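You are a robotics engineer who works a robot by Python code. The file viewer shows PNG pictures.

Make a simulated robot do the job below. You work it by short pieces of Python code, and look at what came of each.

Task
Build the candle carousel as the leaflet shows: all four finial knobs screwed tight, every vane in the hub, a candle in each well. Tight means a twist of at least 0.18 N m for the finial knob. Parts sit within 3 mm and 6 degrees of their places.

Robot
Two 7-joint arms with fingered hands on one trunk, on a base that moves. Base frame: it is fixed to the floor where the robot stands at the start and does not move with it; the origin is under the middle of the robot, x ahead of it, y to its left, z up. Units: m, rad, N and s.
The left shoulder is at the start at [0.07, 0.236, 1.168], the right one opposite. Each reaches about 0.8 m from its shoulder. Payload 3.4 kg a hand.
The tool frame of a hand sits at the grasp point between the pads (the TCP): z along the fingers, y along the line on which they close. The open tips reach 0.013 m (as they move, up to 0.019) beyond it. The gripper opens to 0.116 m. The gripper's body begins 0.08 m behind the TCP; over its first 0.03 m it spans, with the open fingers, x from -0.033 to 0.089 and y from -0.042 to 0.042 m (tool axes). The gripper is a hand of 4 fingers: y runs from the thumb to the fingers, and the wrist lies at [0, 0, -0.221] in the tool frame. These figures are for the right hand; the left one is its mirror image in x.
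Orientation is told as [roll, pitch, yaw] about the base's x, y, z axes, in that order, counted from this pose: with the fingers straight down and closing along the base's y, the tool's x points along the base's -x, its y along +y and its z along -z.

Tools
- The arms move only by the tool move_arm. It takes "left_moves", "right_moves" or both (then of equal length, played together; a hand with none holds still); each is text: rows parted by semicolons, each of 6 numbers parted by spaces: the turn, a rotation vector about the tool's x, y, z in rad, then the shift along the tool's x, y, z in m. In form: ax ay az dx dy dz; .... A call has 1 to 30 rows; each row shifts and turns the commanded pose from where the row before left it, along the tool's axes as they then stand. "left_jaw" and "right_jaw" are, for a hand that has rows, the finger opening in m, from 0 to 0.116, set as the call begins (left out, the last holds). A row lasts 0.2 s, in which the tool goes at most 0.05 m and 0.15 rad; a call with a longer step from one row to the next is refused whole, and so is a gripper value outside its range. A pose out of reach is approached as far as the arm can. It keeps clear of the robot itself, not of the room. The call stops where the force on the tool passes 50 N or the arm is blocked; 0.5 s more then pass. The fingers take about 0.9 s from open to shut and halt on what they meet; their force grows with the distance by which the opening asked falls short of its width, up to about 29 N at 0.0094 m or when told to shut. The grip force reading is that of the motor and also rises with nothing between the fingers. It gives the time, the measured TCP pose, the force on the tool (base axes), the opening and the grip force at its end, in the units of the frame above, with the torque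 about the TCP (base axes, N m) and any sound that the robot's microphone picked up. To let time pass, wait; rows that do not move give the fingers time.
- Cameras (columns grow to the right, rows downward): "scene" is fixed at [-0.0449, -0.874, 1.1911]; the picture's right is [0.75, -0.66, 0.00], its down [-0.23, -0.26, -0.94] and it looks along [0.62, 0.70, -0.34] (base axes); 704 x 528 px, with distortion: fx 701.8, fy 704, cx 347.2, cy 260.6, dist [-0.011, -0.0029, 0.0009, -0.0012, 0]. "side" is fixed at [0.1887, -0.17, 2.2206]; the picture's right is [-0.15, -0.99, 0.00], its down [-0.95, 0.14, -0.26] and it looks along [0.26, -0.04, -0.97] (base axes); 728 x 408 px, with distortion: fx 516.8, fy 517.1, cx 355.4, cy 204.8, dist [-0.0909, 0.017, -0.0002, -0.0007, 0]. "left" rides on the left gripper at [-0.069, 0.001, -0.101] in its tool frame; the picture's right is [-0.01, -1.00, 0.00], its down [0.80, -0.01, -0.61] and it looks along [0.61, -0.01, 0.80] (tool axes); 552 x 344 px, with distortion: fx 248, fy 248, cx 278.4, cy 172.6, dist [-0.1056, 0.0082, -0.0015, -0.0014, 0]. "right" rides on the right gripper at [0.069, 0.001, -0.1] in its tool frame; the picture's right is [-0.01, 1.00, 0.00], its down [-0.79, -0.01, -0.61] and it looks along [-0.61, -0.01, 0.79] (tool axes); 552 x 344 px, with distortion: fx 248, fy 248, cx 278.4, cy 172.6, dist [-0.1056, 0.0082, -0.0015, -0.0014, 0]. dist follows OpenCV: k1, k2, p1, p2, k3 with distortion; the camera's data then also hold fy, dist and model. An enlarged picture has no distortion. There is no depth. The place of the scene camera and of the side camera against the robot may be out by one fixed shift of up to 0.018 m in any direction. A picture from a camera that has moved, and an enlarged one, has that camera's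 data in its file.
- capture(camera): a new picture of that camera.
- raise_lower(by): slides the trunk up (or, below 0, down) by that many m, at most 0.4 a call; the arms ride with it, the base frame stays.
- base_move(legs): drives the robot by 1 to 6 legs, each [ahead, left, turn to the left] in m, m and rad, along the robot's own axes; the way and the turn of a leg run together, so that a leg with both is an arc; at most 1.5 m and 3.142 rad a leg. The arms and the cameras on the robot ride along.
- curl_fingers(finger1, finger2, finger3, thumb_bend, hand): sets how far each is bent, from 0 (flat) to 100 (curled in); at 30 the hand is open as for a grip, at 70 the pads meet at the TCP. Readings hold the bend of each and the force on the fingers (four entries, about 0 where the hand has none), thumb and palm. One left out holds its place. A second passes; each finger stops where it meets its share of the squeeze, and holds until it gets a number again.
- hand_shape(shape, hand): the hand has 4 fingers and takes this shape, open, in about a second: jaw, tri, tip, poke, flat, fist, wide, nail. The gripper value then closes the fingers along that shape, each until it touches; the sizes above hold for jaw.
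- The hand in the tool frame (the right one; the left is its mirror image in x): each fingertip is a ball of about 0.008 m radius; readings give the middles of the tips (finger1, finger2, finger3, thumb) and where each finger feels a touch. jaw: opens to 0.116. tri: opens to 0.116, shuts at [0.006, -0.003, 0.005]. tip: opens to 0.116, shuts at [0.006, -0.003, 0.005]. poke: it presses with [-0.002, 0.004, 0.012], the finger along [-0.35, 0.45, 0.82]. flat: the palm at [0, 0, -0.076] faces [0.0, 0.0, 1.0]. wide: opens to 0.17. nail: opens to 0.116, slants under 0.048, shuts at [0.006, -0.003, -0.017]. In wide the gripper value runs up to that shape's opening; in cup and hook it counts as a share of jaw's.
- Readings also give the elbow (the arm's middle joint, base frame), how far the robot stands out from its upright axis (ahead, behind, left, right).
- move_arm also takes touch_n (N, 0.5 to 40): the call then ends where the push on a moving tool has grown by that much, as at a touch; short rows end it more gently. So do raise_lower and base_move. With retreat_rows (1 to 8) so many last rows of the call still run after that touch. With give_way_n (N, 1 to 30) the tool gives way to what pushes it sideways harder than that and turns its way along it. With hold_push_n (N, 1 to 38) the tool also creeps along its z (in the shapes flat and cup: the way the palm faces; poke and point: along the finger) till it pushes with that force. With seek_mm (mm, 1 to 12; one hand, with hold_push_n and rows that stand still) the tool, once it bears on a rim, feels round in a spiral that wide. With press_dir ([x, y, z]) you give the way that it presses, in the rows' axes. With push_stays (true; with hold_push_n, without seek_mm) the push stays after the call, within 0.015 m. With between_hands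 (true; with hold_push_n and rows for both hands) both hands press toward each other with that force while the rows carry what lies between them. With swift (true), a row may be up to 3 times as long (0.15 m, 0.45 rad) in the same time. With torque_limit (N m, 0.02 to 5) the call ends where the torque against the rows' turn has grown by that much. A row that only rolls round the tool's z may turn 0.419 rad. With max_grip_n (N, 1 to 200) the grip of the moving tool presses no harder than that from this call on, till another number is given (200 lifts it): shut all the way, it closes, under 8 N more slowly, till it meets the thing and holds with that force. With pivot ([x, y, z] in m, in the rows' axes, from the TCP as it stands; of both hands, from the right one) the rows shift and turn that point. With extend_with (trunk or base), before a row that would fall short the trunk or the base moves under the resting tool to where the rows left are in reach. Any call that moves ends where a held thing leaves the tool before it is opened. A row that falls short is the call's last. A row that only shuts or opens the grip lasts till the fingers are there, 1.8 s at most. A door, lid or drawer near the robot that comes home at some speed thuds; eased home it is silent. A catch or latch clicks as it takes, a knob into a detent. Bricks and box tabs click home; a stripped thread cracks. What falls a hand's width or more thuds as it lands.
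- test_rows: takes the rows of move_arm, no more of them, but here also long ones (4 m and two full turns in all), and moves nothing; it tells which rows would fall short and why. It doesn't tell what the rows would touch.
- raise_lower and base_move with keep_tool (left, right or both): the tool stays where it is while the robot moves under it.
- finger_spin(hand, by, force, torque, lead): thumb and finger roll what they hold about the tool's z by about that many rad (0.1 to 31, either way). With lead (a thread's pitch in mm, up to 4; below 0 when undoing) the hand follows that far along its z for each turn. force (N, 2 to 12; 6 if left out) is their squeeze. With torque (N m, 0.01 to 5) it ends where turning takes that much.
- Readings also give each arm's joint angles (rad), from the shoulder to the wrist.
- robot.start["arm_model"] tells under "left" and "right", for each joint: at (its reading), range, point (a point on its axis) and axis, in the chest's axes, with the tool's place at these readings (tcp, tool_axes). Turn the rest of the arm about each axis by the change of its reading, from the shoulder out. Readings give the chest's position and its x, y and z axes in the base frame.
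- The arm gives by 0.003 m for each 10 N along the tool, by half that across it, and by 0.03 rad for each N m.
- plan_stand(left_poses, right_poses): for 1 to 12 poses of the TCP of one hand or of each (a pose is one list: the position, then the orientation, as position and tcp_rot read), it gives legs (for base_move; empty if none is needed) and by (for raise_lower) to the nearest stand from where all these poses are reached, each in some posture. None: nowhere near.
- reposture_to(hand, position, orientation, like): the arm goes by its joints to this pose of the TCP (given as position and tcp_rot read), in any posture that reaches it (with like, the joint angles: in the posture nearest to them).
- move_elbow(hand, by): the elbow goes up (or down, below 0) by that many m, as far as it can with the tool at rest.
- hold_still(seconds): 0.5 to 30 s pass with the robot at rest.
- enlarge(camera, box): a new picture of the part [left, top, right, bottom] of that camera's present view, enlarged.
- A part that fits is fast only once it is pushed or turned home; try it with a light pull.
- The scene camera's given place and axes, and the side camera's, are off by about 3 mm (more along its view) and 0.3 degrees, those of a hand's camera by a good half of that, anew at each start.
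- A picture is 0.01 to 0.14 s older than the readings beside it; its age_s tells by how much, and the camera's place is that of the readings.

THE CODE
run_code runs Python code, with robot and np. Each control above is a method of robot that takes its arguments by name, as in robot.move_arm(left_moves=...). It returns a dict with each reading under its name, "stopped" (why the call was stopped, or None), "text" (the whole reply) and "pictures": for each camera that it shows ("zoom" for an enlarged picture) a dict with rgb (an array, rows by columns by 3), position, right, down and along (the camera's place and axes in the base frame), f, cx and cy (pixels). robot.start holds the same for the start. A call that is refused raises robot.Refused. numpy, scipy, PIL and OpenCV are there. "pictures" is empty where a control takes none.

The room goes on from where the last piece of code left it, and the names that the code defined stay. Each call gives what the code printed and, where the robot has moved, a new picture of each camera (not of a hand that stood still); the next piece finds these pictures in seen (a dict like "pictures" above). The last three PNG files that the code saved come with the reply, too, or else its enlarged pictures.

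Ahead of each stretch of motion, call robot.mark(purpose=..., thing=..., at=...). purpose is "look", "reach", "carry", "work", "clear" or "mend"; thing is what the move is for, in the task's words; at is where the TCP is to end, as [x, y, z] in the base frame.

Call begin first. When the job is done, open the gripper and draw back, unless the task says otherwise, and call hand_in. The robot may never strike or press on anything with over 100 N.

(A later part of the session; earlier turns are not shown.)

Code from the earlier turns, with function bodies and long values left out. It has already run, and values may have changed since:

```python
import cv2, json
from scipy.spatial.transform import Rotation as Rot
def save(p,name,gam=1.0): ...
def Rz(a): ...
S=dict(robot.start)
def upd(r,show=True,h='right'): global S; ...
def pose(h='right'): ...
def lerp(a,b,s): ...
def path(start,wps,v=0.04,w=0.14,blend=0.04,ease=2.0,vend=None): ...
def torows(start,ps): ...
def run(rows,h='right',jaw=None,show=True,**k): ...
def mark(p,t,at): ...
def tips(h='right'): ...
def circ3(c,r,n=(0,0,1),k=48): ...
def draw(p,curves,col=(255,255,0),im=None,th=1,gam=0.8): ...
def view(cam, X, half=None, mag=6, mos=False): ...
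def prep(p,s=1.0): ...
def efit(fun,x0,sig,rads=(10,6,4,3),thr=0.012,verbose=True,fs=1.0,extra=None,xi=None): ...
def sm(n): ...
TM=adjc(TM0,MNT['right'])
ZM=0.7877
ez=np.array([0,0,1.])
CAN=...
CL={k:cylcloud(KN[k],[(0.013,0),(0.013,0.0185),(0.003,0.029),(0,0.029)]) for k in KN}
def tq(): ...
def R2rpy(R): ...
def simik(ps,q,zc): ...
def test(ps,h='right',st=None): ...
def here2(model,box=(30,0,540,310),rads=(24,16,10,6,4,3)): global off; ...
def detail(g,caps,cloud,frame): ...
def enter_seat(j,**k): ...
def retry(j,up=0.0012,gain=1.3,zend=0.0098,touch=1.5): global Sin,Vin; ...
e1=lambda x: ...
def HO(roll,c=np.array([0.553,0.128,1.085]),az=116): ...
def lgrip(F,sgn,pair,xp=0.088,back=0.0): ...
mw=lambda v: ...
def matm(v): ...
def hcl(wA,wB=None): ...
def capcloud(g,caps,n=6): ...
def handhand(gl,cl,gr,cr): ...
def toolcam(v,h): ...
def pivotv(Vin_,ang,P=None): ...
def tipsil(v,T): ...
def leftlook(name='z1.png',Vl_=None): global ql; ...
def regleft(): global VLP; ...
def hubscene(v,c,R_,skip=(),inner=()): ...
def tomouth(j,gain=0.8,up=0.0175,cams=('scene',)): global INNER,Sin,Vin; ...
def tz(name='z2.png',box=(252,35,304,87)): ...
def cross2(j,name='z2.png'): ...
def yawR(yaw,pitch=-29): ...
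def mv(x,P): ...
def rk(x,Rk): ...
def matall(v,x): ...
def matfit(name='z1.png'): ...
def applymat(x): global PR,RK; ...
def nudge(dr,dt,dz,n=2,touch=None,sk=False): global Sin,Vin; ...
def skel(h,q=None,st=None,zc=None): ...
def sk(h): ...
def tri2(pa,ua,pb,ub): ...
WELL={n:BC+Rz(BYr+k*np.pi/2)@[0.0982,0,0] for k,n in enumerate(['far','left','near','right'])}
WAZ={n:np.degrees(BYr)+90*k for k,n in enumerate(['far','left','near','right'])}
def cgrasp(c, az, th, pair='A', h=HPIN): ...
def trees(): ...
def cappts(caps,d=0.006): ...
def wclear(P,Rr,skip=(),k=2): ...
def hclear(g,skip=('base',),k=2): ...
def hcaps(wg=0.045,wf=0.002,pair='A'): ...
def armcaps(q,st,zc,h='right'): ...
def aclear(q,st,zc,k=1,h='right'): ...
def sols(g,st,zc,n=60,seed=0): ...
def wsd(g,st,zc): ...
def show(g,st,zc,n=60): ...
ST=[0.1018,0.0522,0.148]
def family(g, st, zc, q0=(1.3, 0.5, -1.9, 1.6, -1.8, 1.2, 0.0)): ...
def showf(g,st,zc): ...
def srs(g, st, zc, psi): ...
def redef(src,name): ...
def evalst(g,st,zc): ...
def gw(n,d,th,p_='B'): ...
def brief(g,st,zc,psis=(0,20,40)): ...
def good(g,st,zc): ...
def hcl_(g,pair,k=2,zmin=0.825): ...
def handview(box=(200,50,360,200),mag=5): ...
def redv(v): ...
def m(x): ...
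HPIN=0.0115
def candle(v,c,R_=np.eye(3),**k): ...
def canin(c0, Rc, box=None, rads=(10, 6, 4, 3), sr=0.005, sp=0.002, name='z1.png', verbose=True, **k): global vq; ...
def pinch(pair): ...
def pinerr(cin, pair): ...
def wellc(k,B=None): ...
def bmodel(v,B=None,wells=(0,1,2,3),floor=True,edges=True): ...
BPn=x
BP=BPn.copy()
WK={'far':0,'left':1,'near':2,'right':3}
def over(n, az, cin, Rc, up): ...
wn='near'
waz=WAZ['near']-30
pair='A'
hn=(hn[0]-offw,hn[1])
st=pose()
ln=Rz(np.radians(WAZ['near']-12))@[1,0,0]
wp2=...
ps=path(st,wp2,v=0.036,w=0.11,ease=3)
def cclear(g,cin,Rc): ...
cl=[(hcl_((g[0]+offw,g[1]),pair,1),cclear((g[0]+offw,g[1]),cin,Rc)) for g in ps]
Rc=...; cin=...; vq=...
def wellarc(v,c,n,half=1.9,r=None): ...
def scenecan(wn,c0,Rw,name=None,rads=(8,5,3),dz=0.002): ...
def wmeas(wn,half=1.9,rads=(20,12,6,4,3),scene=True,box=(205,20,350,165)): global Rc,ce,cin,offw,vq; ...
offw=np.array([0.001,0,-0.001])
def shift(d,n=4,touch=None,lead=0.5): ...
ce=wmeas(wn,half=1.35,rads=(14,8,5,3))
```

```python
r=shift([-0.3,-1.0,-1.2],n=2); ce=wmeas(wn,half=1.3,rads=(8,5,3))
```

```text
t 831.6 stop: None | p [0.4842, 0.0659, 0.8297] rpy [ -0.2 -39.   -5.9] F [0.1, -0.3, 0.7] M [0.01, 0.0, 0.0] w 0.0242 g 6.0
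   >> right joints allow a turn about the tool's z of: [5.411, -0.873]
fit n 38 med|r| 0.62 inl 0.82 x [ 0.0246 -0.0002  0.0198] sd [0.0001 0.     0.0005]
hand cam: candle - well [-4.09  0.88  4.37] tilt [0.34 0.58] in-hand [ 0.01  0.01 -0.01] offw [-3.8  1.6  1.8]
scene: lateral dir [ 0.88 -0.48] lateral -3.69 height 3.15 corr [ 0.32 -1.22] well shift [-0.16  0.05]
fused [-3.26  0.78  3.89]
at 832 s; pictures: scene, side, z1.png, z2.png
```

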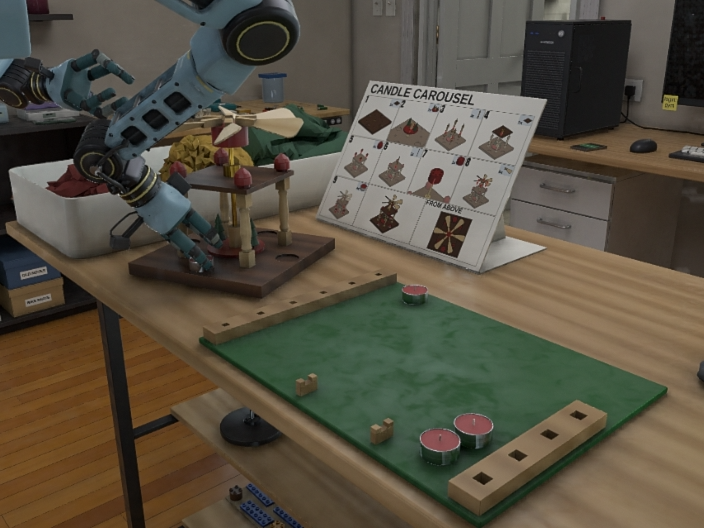

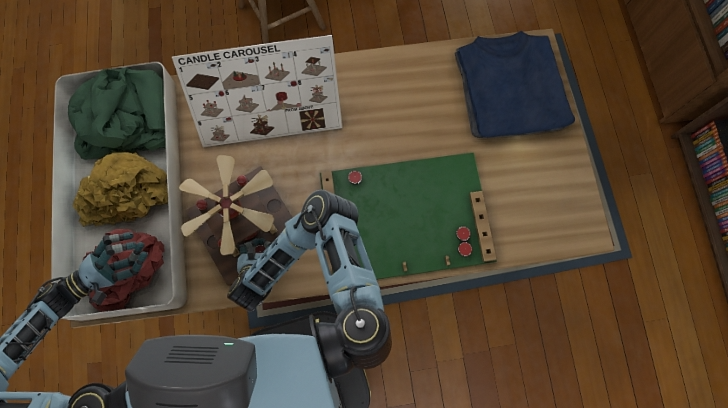

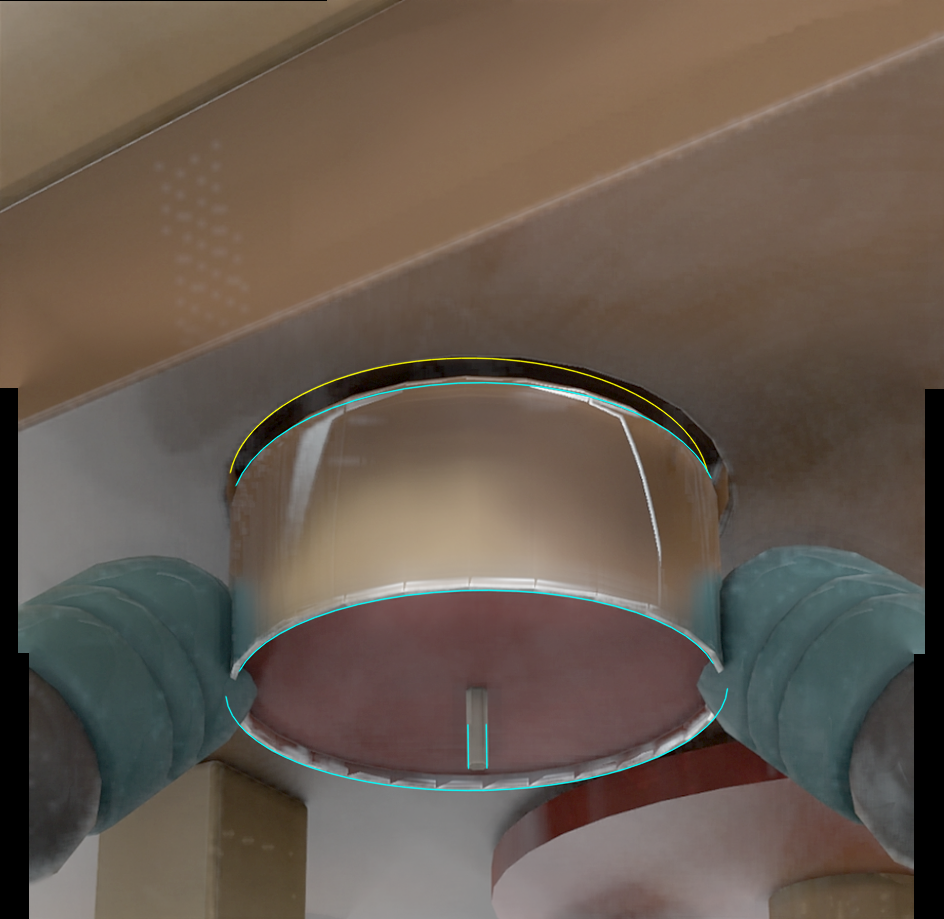

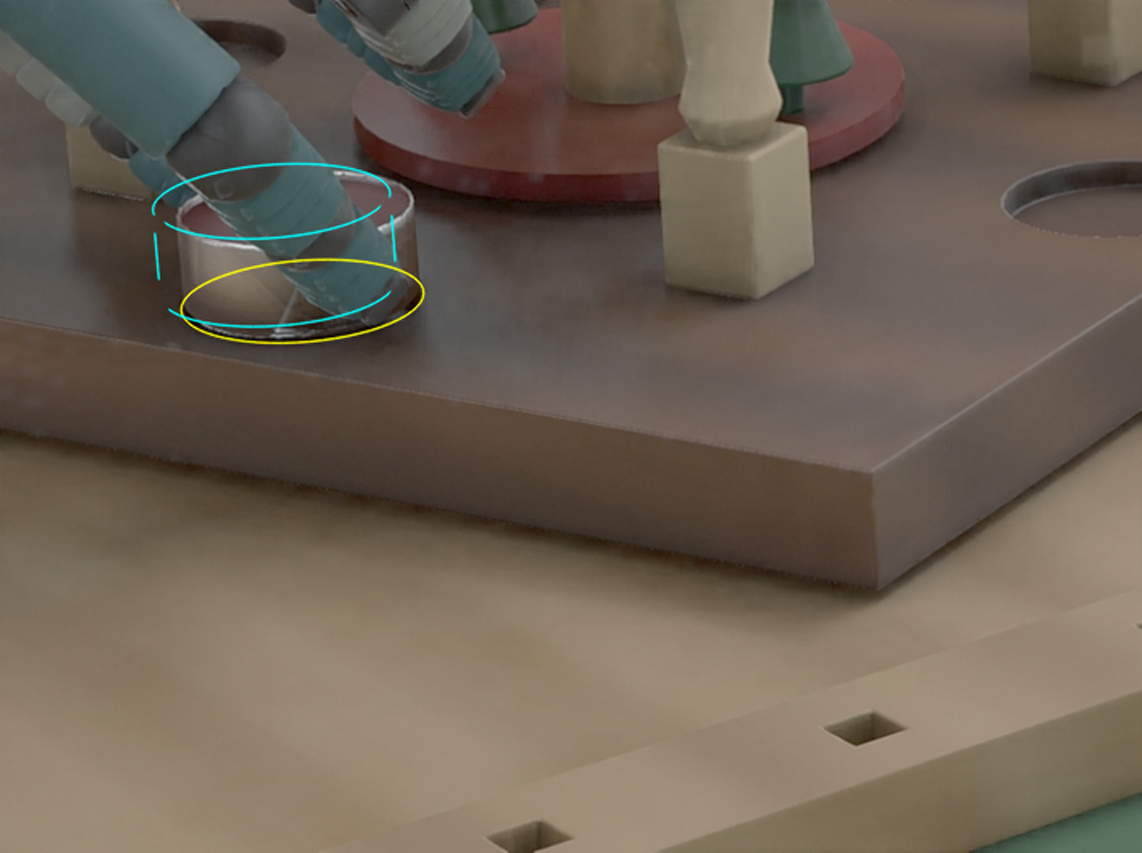

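```python
r=shift([0,0.1,-2.5],n=3,touch=2.0); tips()
def look2(wn,box=(205,20,350,165)):
    v=handview(box=box,mag=6); save((255*(v['rgb']/255.)**0.6).astype(np.uint8),'z1.png')
    w=view('scene',WELL[wn]+[0,0,0.012],half=(30,24)); save(cv2.resize((255*(w['rgb']/255.)**0.6).astype(np.uint8),None,fx=1.6,fy=1.6,interpolation=cv2.INTER_CUBIC),'z2.png')
cin1,Rc1=cin,Rc; cin,Rc=canin(cin,Rc,sr=0.03,sides=False,bottom=False,name=None); print('change',1000*(cin-cin1),np.degrees(Rot.from_matrix(Rc1.T@Rc).as_rotvec()))
look2(wn); r_,xc,xw=scenecan(wn,WELL[wn]+[0,0,-0.0015],np.eye(3)); print('scene lateral, height',1000*(xc+[0,-0.0015]))
```

```text
t 832.6 stop: None | p [0.4836, 0.0657, 0.8272] rpy [ -0.2 -39.   -5.9] F [0.1, -0.8, 0.9] M [0.01, 0.0, -0.02] w 0.0242 g 6.2
   >> right joints allow a turn about the tool's z of: [5.411, -0.873]
tips tool [[0.0195, 0.0257, 0.0057], [-0.0189, 0.007, 0.0023], [-0.0189, -0.0066, 0.0015], [0.0174, -0.024, 0.0037]] forces [7.0, 0.0, 0.0, 0.0, 6.1, 0.0]
fit n 64 med|r| 0.28 inl 0.95 x [ 0.025   0.0002  0.0139 -0.0005 -0.0014] sd [0.0002 0.     0.0003 0.0022 0.0018]
change [-0.0496  0.022   0.1024] [-0.0286 -0.0776 -0.    ]
scene lateral, height [ 0.217 -0.952]
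at 833 s; pictures: scene, side, z1.png, z2.png
```

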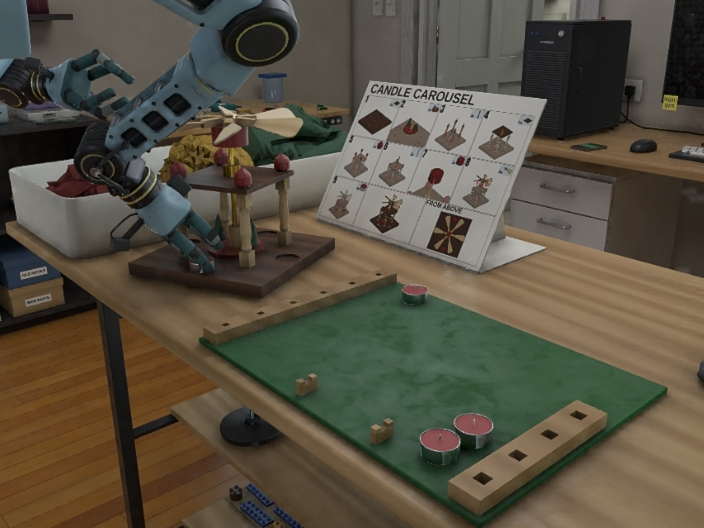

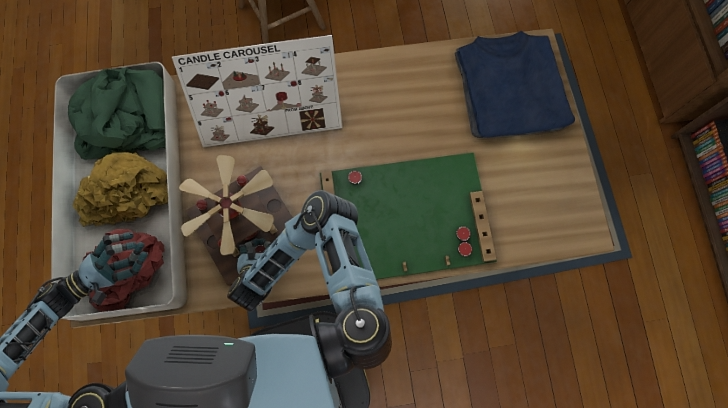

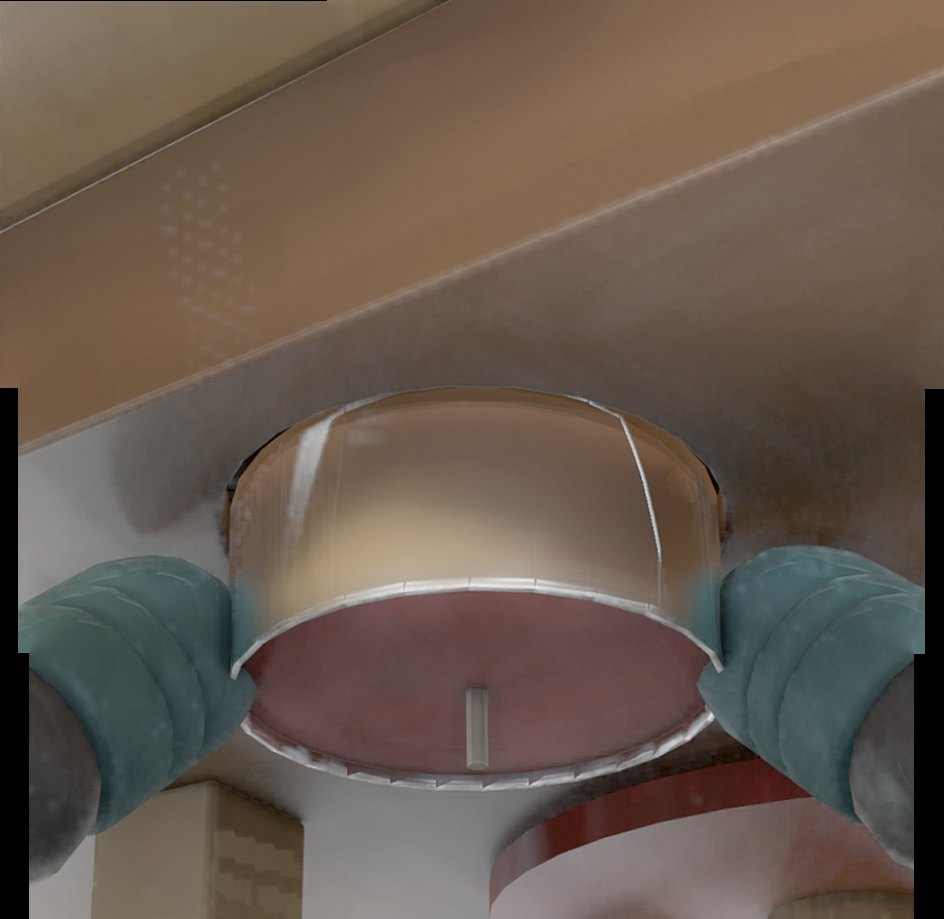

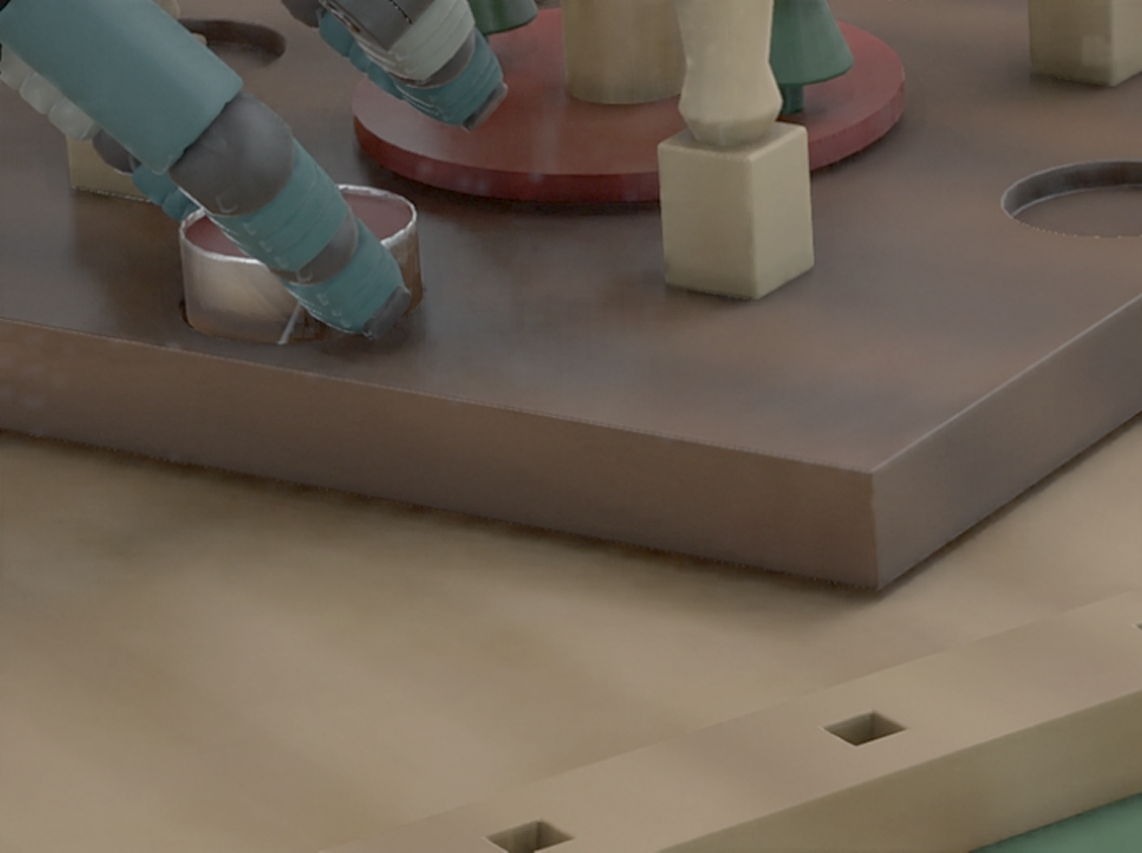

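```python
print(S['right_bend'])
p,R_=pose(); mark('clear','candle',p+[-0.06,-0.02,0.03])
r=upd(robot.curl_fingers(finger1=54.5,thumb_bend=54.5,hand='right')); tips(); print(S['right_bend'])
look2(wn); r_,xc,xw=scenecan(wn,WELL[wn]+[0,0,-0.004],np.eye(3)); print('scene lateral, height',1000*(xc+[0,-0.004]))
p,R_=pose(); cs_,Rs_=canin(cin+R_.T@[0,0,-0.003],Rc,sr=0.03,bottom=False,name=None); print('moved (world)',1000*R_@(cs_-cin),'tilt',np.degrees((R_@Rs_)[:2,2]))
```

```text
[58.0, 71.0, 71.0, 59.0]
t 833.9 stop: None | p [0.4835, 0.0658, 0.8272] rpy [ -0.3 -38.9  -6. ] F [-0.7, -0.3, 0.8] M [0.0, 0.0, -0.03] w 0.0478 g 0.2
tips tool [[0.0182, 0.032, 0.005], [-0.0189, 0.007, 0.0023], [-0.0189, -0.0066, 0.0015], [0.0179, -0.0313, 0.0041]] forces [0.4, 0.1, 0.0, 0.0, 0.1, 0.0]
[54.0, 71.0, 71.0, 54.0]
scene lateral, height [ 0.4438 -3.6811]
fit n 80 med|r| 0.67 inl 0.8 x [ 0.0269 -0.0005  0.0157  0.0081  0.0025] sd [0.0001 0.     0.0002 0.0019 0.0022]
moved (world) [-0.4074 -0.7262 -2.5874] tilt [0.8455 0.6528]
at 834 s; pictures: scene, right, side, z1.png, z2.png
```

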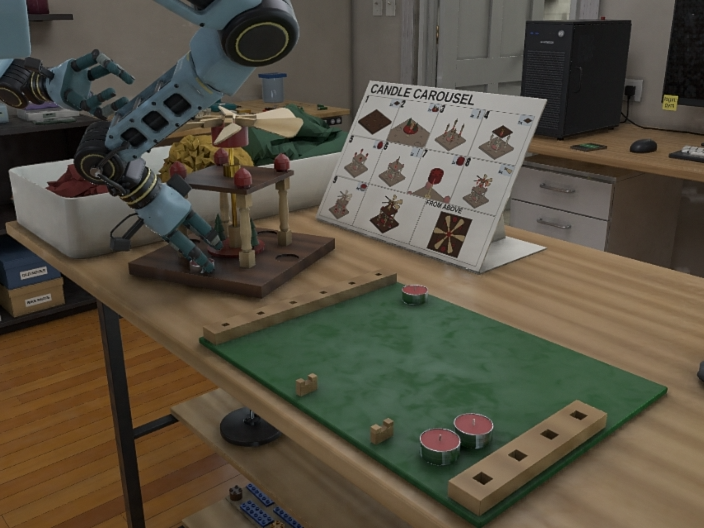

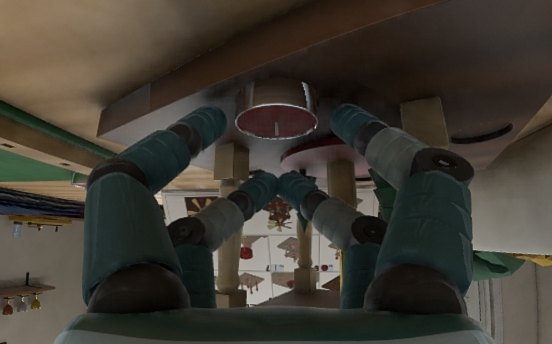

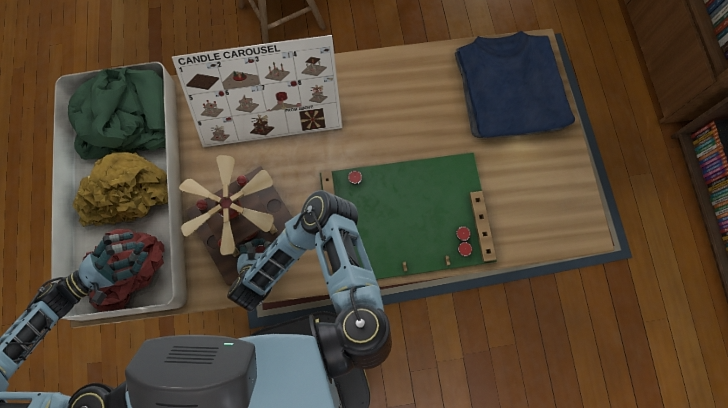

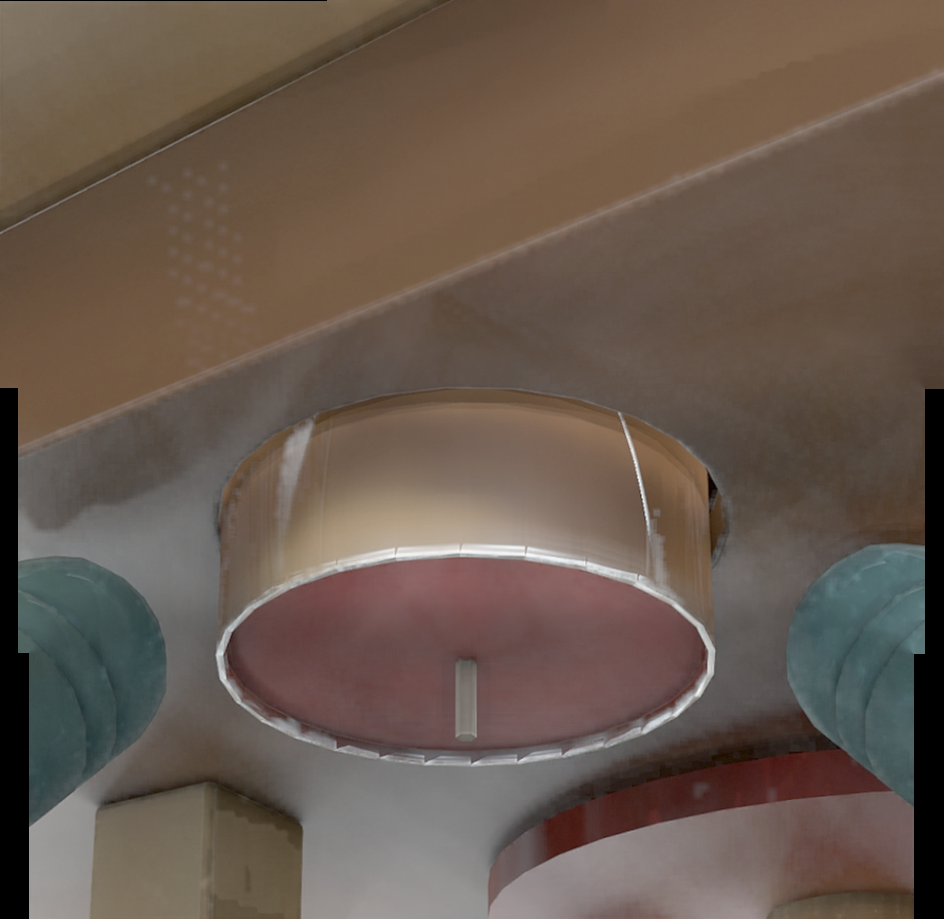

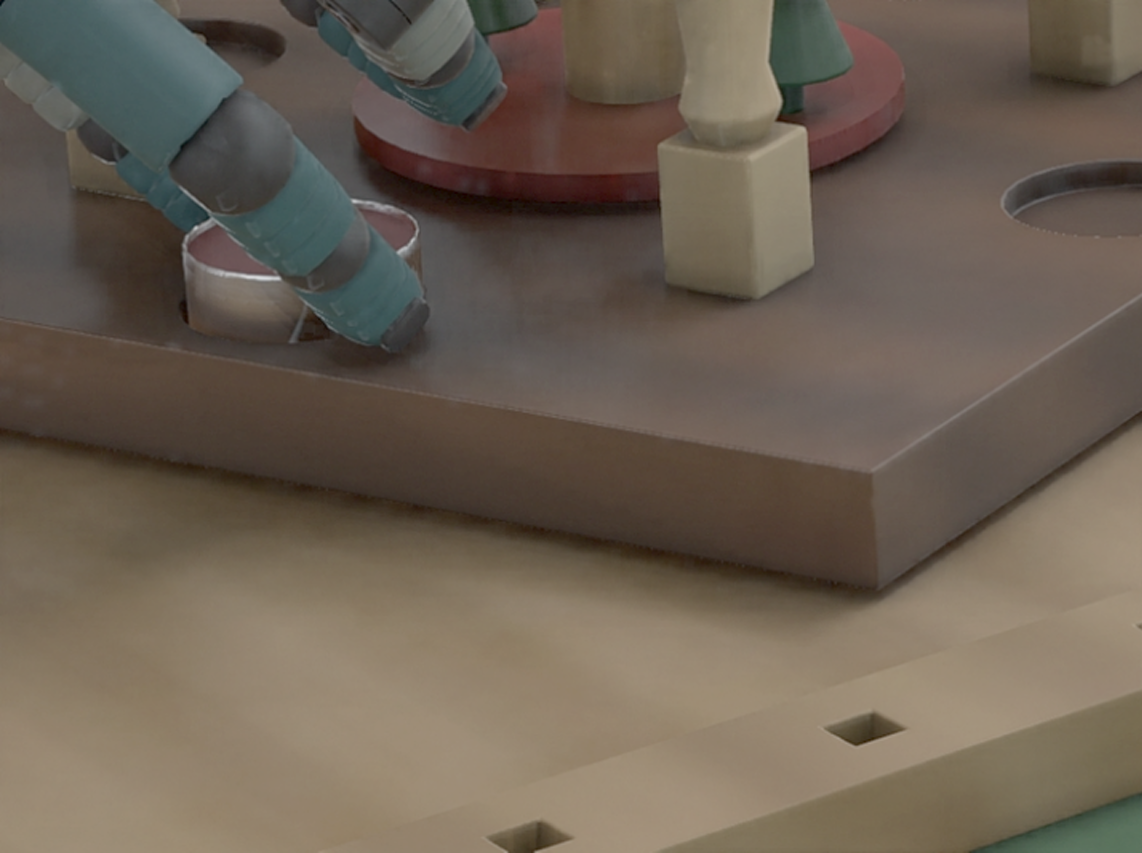

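```python
def cancloud(c): return np.vstack([circ3(c+[0,0,h],0.019,k=40) for h in(0.002,0.006,0.011,0.015)]+[circ3(c+[0,0,0.015],r_,k=20) for r_ in(0.007,0.013)]+[c+[[0,0,0.018],[0,0,0.0215]]])
def fitcan(k):
    v=view('scene',CAN[k]+[0,0,0.008],half=(30,24)); prep(v); w=view('side',CAN[k]+[0,0,0.015],half=(14,14)); prep(w)
    x=efit(lambda x:[(v,candle(v,np.r_[x,ZM])),(w,[circ3(np.r_[x,ZM+0.0149],0.019,k=30)])],CAN[k][:2],[0.002]*2,rads=(8,5,3),verbose=False); print(k,np.round(1000*(x-CAN[k][:2]),2)); CAN[k]=np.r_[x,ZM]; CL[k]=cancloud(CAN[k])
for k in('cB','cC','cD'): fitcan(k)
CL['wnear']=cancloud(WELL['near']-[0,0,0.004]); trees()
H48=cappts(hcaps(0.05,0.05),0.003)
for k in('cB','cC'):
    for az in(-20,0,10,20,30,40):
        g=cgrasp(CAN[k],az,42,'A',HPIN); print(k,az,wclear(g[0]+H48[0]@g[1].T,H48[1],skip=(k,),k=3),brief(g,ST,1.295,(20,)))
for k in('cB','cC'):
    for az in(50,70,90):
        g=cgrasp(CAN[k],az,37,'B',HPIN); print('B',k,az,wclear(g[0]+H48[0]@g[1].T,H48[1],skip=('cB','cC'),k=3),brief(g,ST,1.295,(20,)))
```

```text
cB [0.88 0.27]
cC [1.18 0.26]
cD [1.09 0.5 ]
cB -20 [('prack', -1), ('table', 9), ('cr2', 12)] out of reach
cB 0 [('prack', 0), ('table', 9), ('cr2', 12)] D 0.562 [0.5, 1.1, -1.1, 0.7, -1.7, 1.6, -1.9] c358 m0.41
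cB 10 [('prack', 2), ('cr2', 7), ('table', 9)] D 0.548 [0.5, 1.1, -1.1, 0.9, -1.8, 1.6, -1.9] c365 m0.44
cB 20 [('cr2', 3), ('prack', 5), ('table', 9)] D 0.532 [0.4, 1.2, -1.1, 1.0, -1.9, 1.5, -1.9] c370 m0.46
cB 30 [('cr2', 0), ('cC', 5), ('prack', 9)] D 0.514 [0.3, 1.2, -1.0, 1.2, -2.0, 1.5, -1.9] c374 m0.49
cB 40 [('cC', -1), ('cr2', 2), ('table', 9)] D 0.496 [0.2, 1.2, -0.9, 1.3, -2.1, 1.5, -2.0] c362 m0.52
cC -20 [('prack', -4), ('table', 9), ('cB', 14)] out of reach
cC 0 [('prack', -3), ('table', 9), ('cB', 17)] out of reach
cC 10 [('prack', -2), ('table', 9), ('cB', 14)] out of reach
cC 20 [('prack', 1), ('table', 9), ('cB', 13)] D 0.562 [0.7, 1.0, -1.3, 0.7, -1.8, 1.5, -2.0] c345 m0.47
cC 30 [('prack', 5), ('table', 9), ('cB', 9)] D 0.545 [0.6, 1.1, -1.3, 0.9, -2.0, 1.5, -2.0] c358 m0.50
cC 40 [('cB', 4), ('table', 9), ('prack', 9)] D 0.527 [0.6, 1.1, -1.2, 1.1, -2.1, 1.5, -2.1] c360 m0.53
B cB 50 [('cr2', 6), ('table', 9), ('prack', 9)] D 0.471 [-0.1, 1.3, -0.6, 1.4, -2.2, 1.4, 1.1] c362 m0.62
B cB 70 [('table', 9), ('prack', 10), ('cr2', 15)] D 0.441 [-0.5, 1.3, -0.3, 1.6, -2.5, 1.3, 0.9] c350 m0.38
B cB 90 [('table', 9), ('prack', 15), ('cr2', 28)] D 0.416 [-0.8, 1.2, -0.0, 1.7, -2.7, 1.2, 0.7] c354 m0.12
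B cC 50 [('table', 9), ('prack', 9), ('cr2', 27)] D 0.500 [0.4, 1.2, -1.1, 1.3, -2.2, 1.4, 1.0] c361 m0.63
B cC 70 [('table', 9), ('prack', 9), ('cr2', 20)] D 0.468 [0.1, 1.3, -0.8, 1.5, -2.4, 1.3, 0.9] c345 m0.47
B cC 90 [('table', 9), ('prack', 13), ('cr2', 28)] D 0.441 [-0.4, 1.3, -0.4, 1.6, -2.6, 1.2, 0.7] c346 m0.22
at 834 s; pictures: 4803_zoom.png, 4805_zoom.png, 4807_zoom.png
```

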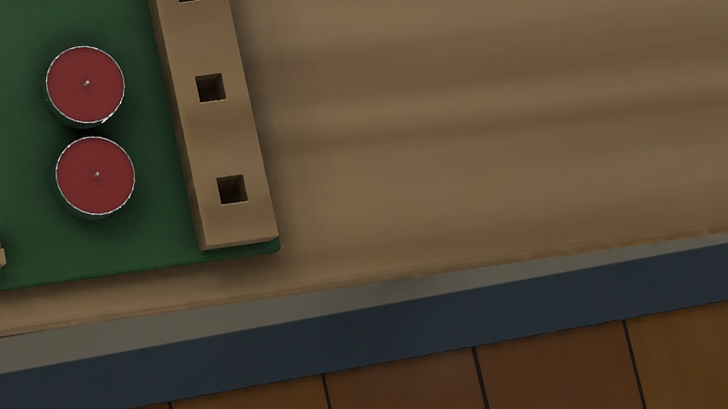

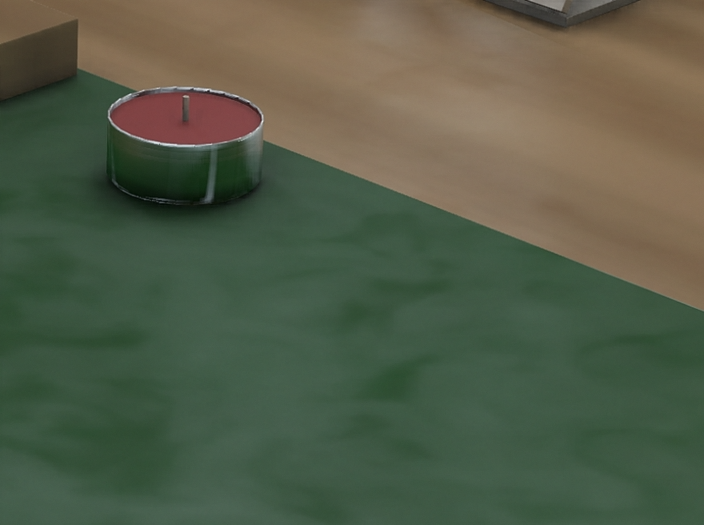

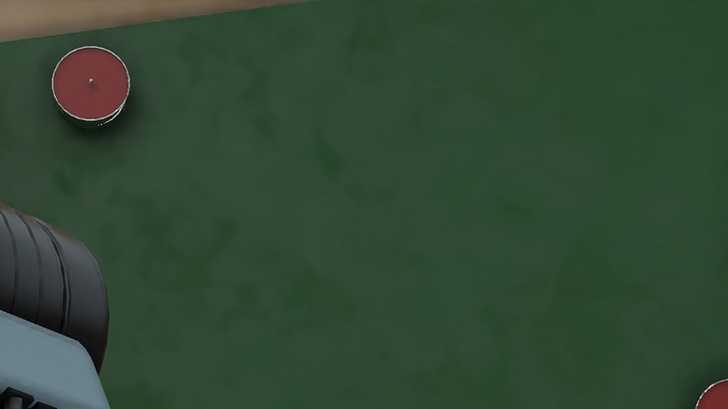

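```python
TH=42; pair='A'; ck='cC'; caz=34
G=cgrasp(CAN[ck],caz,TH,pair,HPIN); offm=np.array([-0.0008,-0.0012,-0.002]); hov=(G[0]-offm+[0,0,0.024],G[1]); st=pose(); offw=np.array([0.0008,0.001,-0.0015])
ln=Rz(np.radians(188))@[1,0,0]
wps=[(st[0]+[0,0,0.012]+ln*0.006,st[1],0.008),(st[0]+ln*0.065+[0,0,0.025],st[1],0.03),(np.array([0.40,-0.15,0.90]),lerp(st,hov,0.27)[1],0.07),(np.array([0.42,-0.44,0.91]),lerp(st,hov,0.85)[1],0.05),(hov[0]+[0,0,0.022],hov[1],0.015),hov]
ps=path(st,wps,v=0.04,w=0.135,ease=3.5); print(len(ps),test(ps))
HA=cappts(hcaps(0.048,0.002,'A'))
q=simik(ps,np.array(S['right_joint angles']),S['chest position'][2])
for i,(g,qq) in enumerate(zip(ps,q)):
    H=HA if i<7 else H48
    print(i,np.round(g[0],3),np.round(np.degrees(R2rpy(g[1]))),wclear(g[0]+offw+H[0]@g[1].T,H[1],k=3),aclear(qq[:7],ST,1.295),np.round(qq,1))
gr=gw('right',-15,TH,'A'); hr=(gr[0]+[0,0,0.014],gr[1]); lr=Rz(np.radians(WAZ['right']-8))@[1,0,0]
wp2=[(G[0]+[0,0.005,0.05],G[1],0.03),(np.array([0.52,-0.27,0.90]),lerp(G,gr,0.5)[1],0.06),(hr[0]+lr*0.07+[0,0,0.015],lerp(G,gr,0.97)[1],0.035),hr]
ps2=path(G,wp2,v=0.038,w=0.12); print(len(ps2),test([ps[5],ps[10],ps[15],ps[20],hov,G]+ps2))
q2=simik(ps2,q[-1,:7],S['chest position'][2])
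for g,qq in zip(ps2,q2): print(np.round(g[0],3),np.round(np.degrees(R2rpy(g[1]))),hcl_(g,'A'),aclear(qq[:7],ST,1.295),np.round(qq,1))
```

```text
25 every row is in reach
right fingertips at the last pose, as now bent (base frame): [[0.465, -0.524, 0.824], [0.429, -0.519, 0.852], [0.421, -0.507, 0.852], [0.43, -0.472, 0.826]]
0 [0.48  0.065 0.835] [ -0. -39.  -6.] [('wnear', 5), ('base', 8), ('pillars', 11)] [('m3', 44)] [ 1.2  0.1 -2.3  1.8 -2.7  1.5 -2.3  0. ]
1 [0.465 0.063 0.842] [ -0. -39.  -6.] [('wnear', 11), ('base', 15), ('pillars', 17)] [('m3', 59)] [ 1.2  0.1 -2.3  1.9 -2.7  1.5 -2.3  0. ]
2 [0.441 0.059 0.848] [ -0. -39.  -6.] [('base', 21), ('wnear', 25), ('pillars', 36)] [('m3', 85)] [ 1.2  0.1 -2.3  1.9 -2.7  1.6 -2.2  0. ]
3 [0.418 0.037 0.857] [ -0. -39. -10.] [('base', 38), ('wnear', 41), ('table', 49)] [('m4', 106)] [ 1.2  0.1 -2.3  2.  -2.7  1.7 -2.1  0. ]
4 [0.414 0.    0.865] [ -1. -39. -16.] [('wnear', 53), ('base', 55), ('table', 58)] [('m3', 114)] [ 1.2  0.2 -2.3  2.1 -2.7  1.8 -2.1  0. ]
5 [ 0.411 -0.037  0.874] [ -1. -39. -23.] [('table', 66), ('base', 71), ('rack', 75)] [('m3', 119)] [ 1.2  0.3 -2.3  2.2 -2.6  1.8 -2.   0. ]
6 [ 0.407 -0.074  0.882] [ -1. -39. -29.] [('rack', 60), ('table', 75), ('base', 87)] [('m3', 127)] [ 1.2  0.4 -2.3  2.2 -2.6  1.9 -1.9  0. ]
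7 [ 0.404 -0.111  0.89 ] [ -1. -39. -36.] [('rack', 61), ('table', 82), ('base', 103)] [('m3', 135)] [ 1.2  0.5 -2.3  2.3 -2.6  1.9 -1.8  0. ]
8 [ 0.403 -0.145  0.896] [ -1. -40. -44.] [('rack', 67), ('table', 88), ('base', 117)] [('m4', 139)] [ 1.2  0.6 -2.3  2.3 -2.6  1.9 -1.8  0. ]
9 [ 0.403 -0.176  0.9  ] [ -1. -40. -51.] [('rack', 69), ('table', 91), ('base', 133)] [('m4', 133)] [ 1.3  0.8 -2.3  2.4 -2.6  1.9 -1.8  0. ]
10 [ 0.404 -0.204  0.902] [ -2. -40. -58.] [('rack', 74), ('table', 94), ('cr0', 123)] [('m4', 128)] [ 1.3  0.9 -2.3  2.4 -2.5  1.8 -1.7  0. ]
11 [ 0.406 -0.231  0.903] [ -2. -40. -66.] [('rack', 87), ('table', 95), ('cr0', 107)] [('m4', 125)] [ 1.3  1.  -2.3  2.4 -2.5  1.8 -1.7  0. ]
12 [ 0.407 -0.257  0.904] [ -2. -40. -73.] [('cr0', 93), ('table', 95), ('rack', 107)] [('m4', 126)] [ 1.3  1.1 -2.3  2.3 -2.5  1.8 -1.7  0. ]
13 [ 0.409 -0.284  0.905] [ -2. -41. -80.] [('cr0', 83), ('table', 96), ('rack', 112)] [('m4', 133)] [ 1.4  1.1 -2.3  2.3 -2.4  1.7 -1.7  0. ]
14 [ 0.411 -0.31   0.906] [ -1. -41. -88.] [('cr0', 76), ('table', 97), ('rack', 116)] [('m4', 147)] [ 1.4  1.2 -2.2  2.3 -2.4  1.7 -1.8  0. ]
15 [ 0.413 -0.336  0.906] [ -1. -41. -95.] [('cr0', 75), ('table', 98), ('rack', 124)] [('m4', 167)] [ 1.4  1.3 -2.2  2.2 -2.3  1.7 -1.8  0. ]
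16 [ 0.415 -0.363  0.907] [  -1.  -41. -103.] [('cr0', 78), ('table', 99), ('cr2', 117)] [('m4', 187)] [ 1.4  1.4 -2.2  2.1 -2.2  1.6 -1.8  0. ]
17 [ 0.416 -0.389  0.908] [  -1.  -41. -110.] [('cr0', 86), ('table', 100), ('cr2', 102)] [('m4', 208)] [ 1.4  1.4 -2.2  2.  -2.2  1.6 -1.8  0. ]
18 [ 0.419 -0.415  0.907] [  -1.  -42. -118.] [('cr2', 88), ('cC', 97), ('cr0', 98)] [('m4', 235)] [ 1.4  1.4 -2.2  1.9 -2.1  1.6 -1.8  0. ]
19 [ 0.422 -0.44   0.902] [  -1.  -42. -125.] [('cr2', 76), ('cC', 79), ('cB', 89)] [('cr0', 241)] [ 1.4  1.4 -2.2  1.8 -2.   1.6 -1.8  0. ]
20 [ 0.426 -0.464  0.892] [  -0.  -42. -133.] [('cC', 61), ('cr2', 63), ('cB', 74)] [('table', 233)] [ 1.4  1.4 -2.2  1.6 -1.9  1.5 -1.9  0. ]
21 [ 0.431 -0.484  0.878] [  -0.  -42. -139.] [('cC', 45), ('cr2', 54), ('cB', 55)] [('table', 218)] [ 1.4  1.3 -2.2  1.4 -1.8  1.5 -1.9  0. ]
22 [ 0.435 -0.499  0.865] [  -0.  -42. -144.] [('cC', 37), ('cB', 41), ('prack', 41)] [('table', 205)] [ 1.3  1.2 -2.2  1.3 -1.7  1.4 -1.9  0. ]
23 [ 0.436 -0.504  0.85 ] [   0.  -42. -146.] [('cC', 23), ('prack', 24), ('cB', 26)] [('table', 189)] [ 1.2  1.2 -2.2  1.1 -1.6  1.4 -2.   0. ]
24 [ 0.436 -0.504  0.841] [   0.  -42. -146.] [('cC', 16), ('prack', 18), ('cB', 19)] [('table', 181)] [ 1.2  1.2 -2.2  1.1 -1.6  1.4 -2.   0. ]
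21 every row is in reach
right fingertips at the last pose, as now bent (base frame): [[0.572, 0.013, 0.824], [0.592, 0.043, 0.852], [0.606, 0.045, 0.852], [0.634, 0.023, 0.826]]
[ 0.435 -0.503  0.828] [   0.  -42. -146.] [('prack', 18), ('cC', 23)] [('table', 167)] [ 1.2  1.1 -2.2  1.1 -1.6  1.3 -2.   0. ]
[ 0.436 -0.499  0.852] [  -0.  -42. -147.] [('cC', 25), ('cB', 30)] [('table', 192)] [ 1.3  1.2 -2.2  1.2 -1.6  1.4 -1.9  0. ]
[ 0.445 -0.472  0.869] [   0.  -42. -153.] [('cC', 41), ('prack', 59)] [('table', 210)] [ 1.3  1.2 -2.1  1.2 -1.6  1.5 -1.9  0. ]
[ 0.455 -0.445  0.873] [   0.  -42. -160.] [('cC', 51), ('table', 67)] [('table', 215)] [ 1.3  1.1 -2.1  1.1 -1.5  1.5 -1.8  0. ]
[ 0.465 -0.418  0.878] [   0.  -42. -167.] [('cC', 67), ('table', 71)] [('table', 221)] [ 1.3  1.1 -2.1  1.1 -1.4  1.6 -1.7  0. ]
[ 0.476 -0.39   0.882] [   0.  -42. -173.] [('table', 75), ('cC', 87)] [('table', 226)] [ 1.3  1.  -2.   1.1 -1.3  1.6 -1.6  0. ]
[ 0.486 -0.363  0.886] [ -0. -42. 180.] [('table', 80), ('cC', 110)] [('table', 229)] [ 1.3  1.  -2.   1.  -1.2  1.6 -1.5  0. ]
[ 0.496 -0.336  0.89 ] [  0. -42. 173.] [('table', 84), ('cr0', 121)] [('table', 232)] [ 1.3  1.  -2.   1.  -1.2  1.6 -1.4  0. ]
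[ 0.506 -0.308  0.894] [  0. -42. 166.] [('table', 87), ('cD', 126)] [('cD', 234)] [ 1.3  1.  -2.   1.  -1.1  1.6 -1.3  0. ]
[ 0.517 -0.28   0.895] [  0. -42. 159.] [('table', 89), ('cD', 114)] [('cD', 233)] [ 1.3  0.9 -1.9  1.  -1.   1.6 -1.1  0. ]
[ 0.528 -0.252  0.894] [ -0. -42. 152.] [('table', 88), ('rack', 96)] [('cD', 229)] [ 1.3  0.9 -1.9  1.  -1.   1.6 -1.   0. ]
[ 0.541 -0.223  0.891] [ -0. -42. 146.] [('rack', 77), ('table', 84)] [('cD', 219)] [ 1.2  0.9 -1.9  1.  -0.9  1.5 -0.9  0. ]
[ 0.553 -0.194  0.885] [  0. -42. 139.] [('rack', 60), ('table', 79)] [('cD', 208)] [ 1.2  0.9 -1.9  1.  -0.8  1.5 -0.8  0. ]
[ 0.566 -0.165  0.879] [  0. -42. 132.] [('rack', 51), ('table', 73)] [('cD', 196)] [ 1.2  0.8 -1.8  1.  -0.8  1.4 -0.7  0. ]
[ 0.579 -0.135  0.874] [ -0. -42. 125.] [('rack', 45), ('table', 67)] [('cD', 185)] [ 1.2  0.8 -1.8  1.  -0.8  1.3 -0.6  0. ]
[ 0.592 -0.106  0.868] [ -0. -42. 118.] [('rack', 40), ('table', 62)] [('cD', 175)] [ 1.2  0.8 -1.8  1.  -0.7  1.2 -0.5  0. ]
[ 0.605 -0.077  0.862] [ -0. -42. 111.] [('rack', 43), ('table', 56)] [('m5', 157)] [ 1.2  0.8 -1.8  1.  -0.7  1.1 -0.4  0. ]
[ 0.615 -0.044  0.856] [  0. -42. 105.] [('table', 49), ('rack', 61)] [('m5', 128)] [ 1.2  0.7 -1.8  1.1 -0.7  0.9 -0.2  0. ]
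[ 0.612 -0.007  0.848] [  0. -42. 101.] [('m5', 41), ('table', 41)] [('m5', 91)] [ 1.1  0.7 -1.8  1.1 -0.7  0.8 -0.1  0. ]
[0.605 0.017 0.842] [  0. -42. 100.] [('pillars', 19), ('trees', 27)] [('m5', 65)] [ 1.1  0.6 -1.9  1.2 -0.7  0.7 -0.1  0. ]
[0.602 0.029 0.84 ] [  0. -42.  99.] [('pillars', 10), ('trees', 15)] [('m5', 53)] [ 1.1  0.6 -1.9  1.2 -0.7  0.7 -0.   0. ]
at 834 s; pictures: scene, side
```

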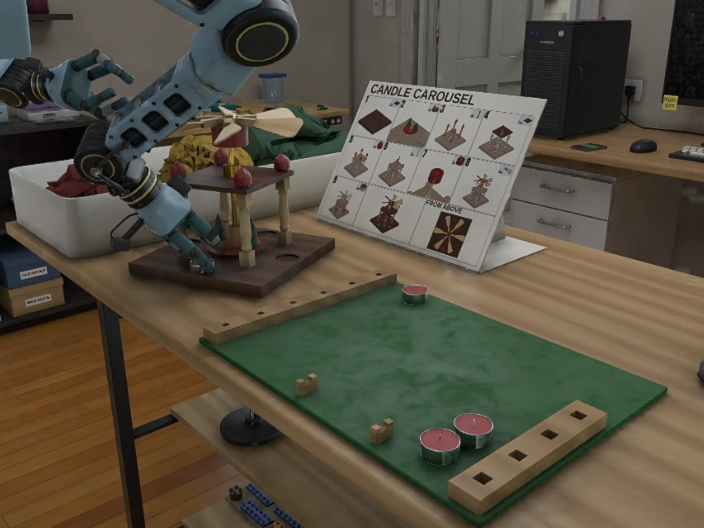

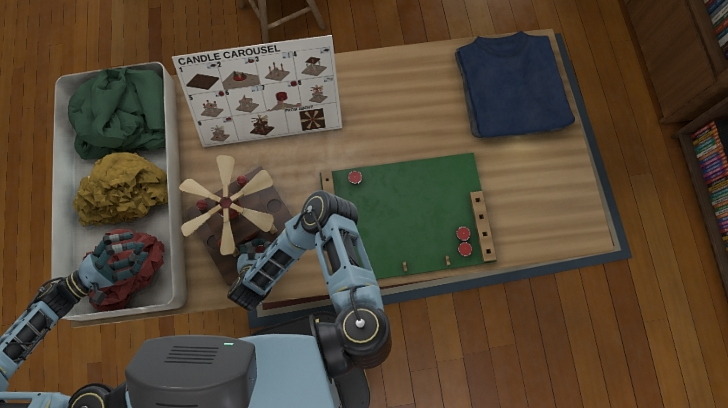

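```python
wps=[(st[0]+[0,0,0.014]+ln*0.005,st[1],0.008),(st[0]+ln*0.065+[0,0,0.027],st[1],0.03),(np.array([0.41,-0.15,0.90]),lerp(st,hov,0.27)[1],0.07),(np.array([0.425,-0.45,0.90]),lerp(st,hov,0.87)[1],0.05),(hov[0]+[0,0,0.02],hov[1],0.015),hov]
ps=path(st,wps,v=0.04,w=0.135,ease=4); print(len(ps),test(ps))
mark('reach','candle',hov[0]); r=run(torows(st,ps)); tips()
p,R_=pose(); cin,Rc=canin(R_.T@(CAN[ck]-p-offm),R_.T,rads=(20,12,6,4,3)); print('offm seen',1000*(CAN[ck]-p-R_@cin),'pinch error',1000*pinerr(cin,pair))
vs=view('scene',WELL['near']+[0,0,0.012],half=(30,24)); r_,xc,xw=scenecan('near',WELL['near']+[0,0,-0.004],np.eye(3),'z2.png'); print('near candle lateral, height',1000*(xc+[0,-0.004]))
```

```text
25 every row is in reach
right fingertips at the last pose, as now bent (base frame): [[0.465, -0.524, 0.824], [0.429, -0.519, 0.852], [0.421, -0.507, 0.852], [0.429, -0.472, 0.826]]
t 839.5 stop: None | p [0.4384, -0.5049, 0.8397] rpy [   0.5  -41.9 -146.1] F [0.0, -0.3, -1.0] M [-0.03, -0.01, -0.02] w 0.0468 g 0.1
   >> right joints allow a turn about the tool's z of: [4.887, -1.047]
tips tool [[0.0184, 0.0312, 0.0047], [-0.0187, 0.0054, 0.0026], [-0.0189, -0.0066, 0.0015], [0.0179, -0.0313, 0.0041]] forces [0.1, 0.0, 0.1, 0.1, 0.0, 0.1]
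fit n 107 med|r| 0.44 inl 0.91 x [ 0.0419 -0.0022  0.0311 -0.001   0.0017] sd [0.     0.     0.0001 0.0017 0.0016]
offm seen [-1.6048 -1.3907 -0.8988] pinch error [ 1.7136 -1.6127 23.6272]
near candle lateral, height [ 0.6405 -3.6041]
at 839 s; pictures: scene, right, side, z1.png, z2.png
```

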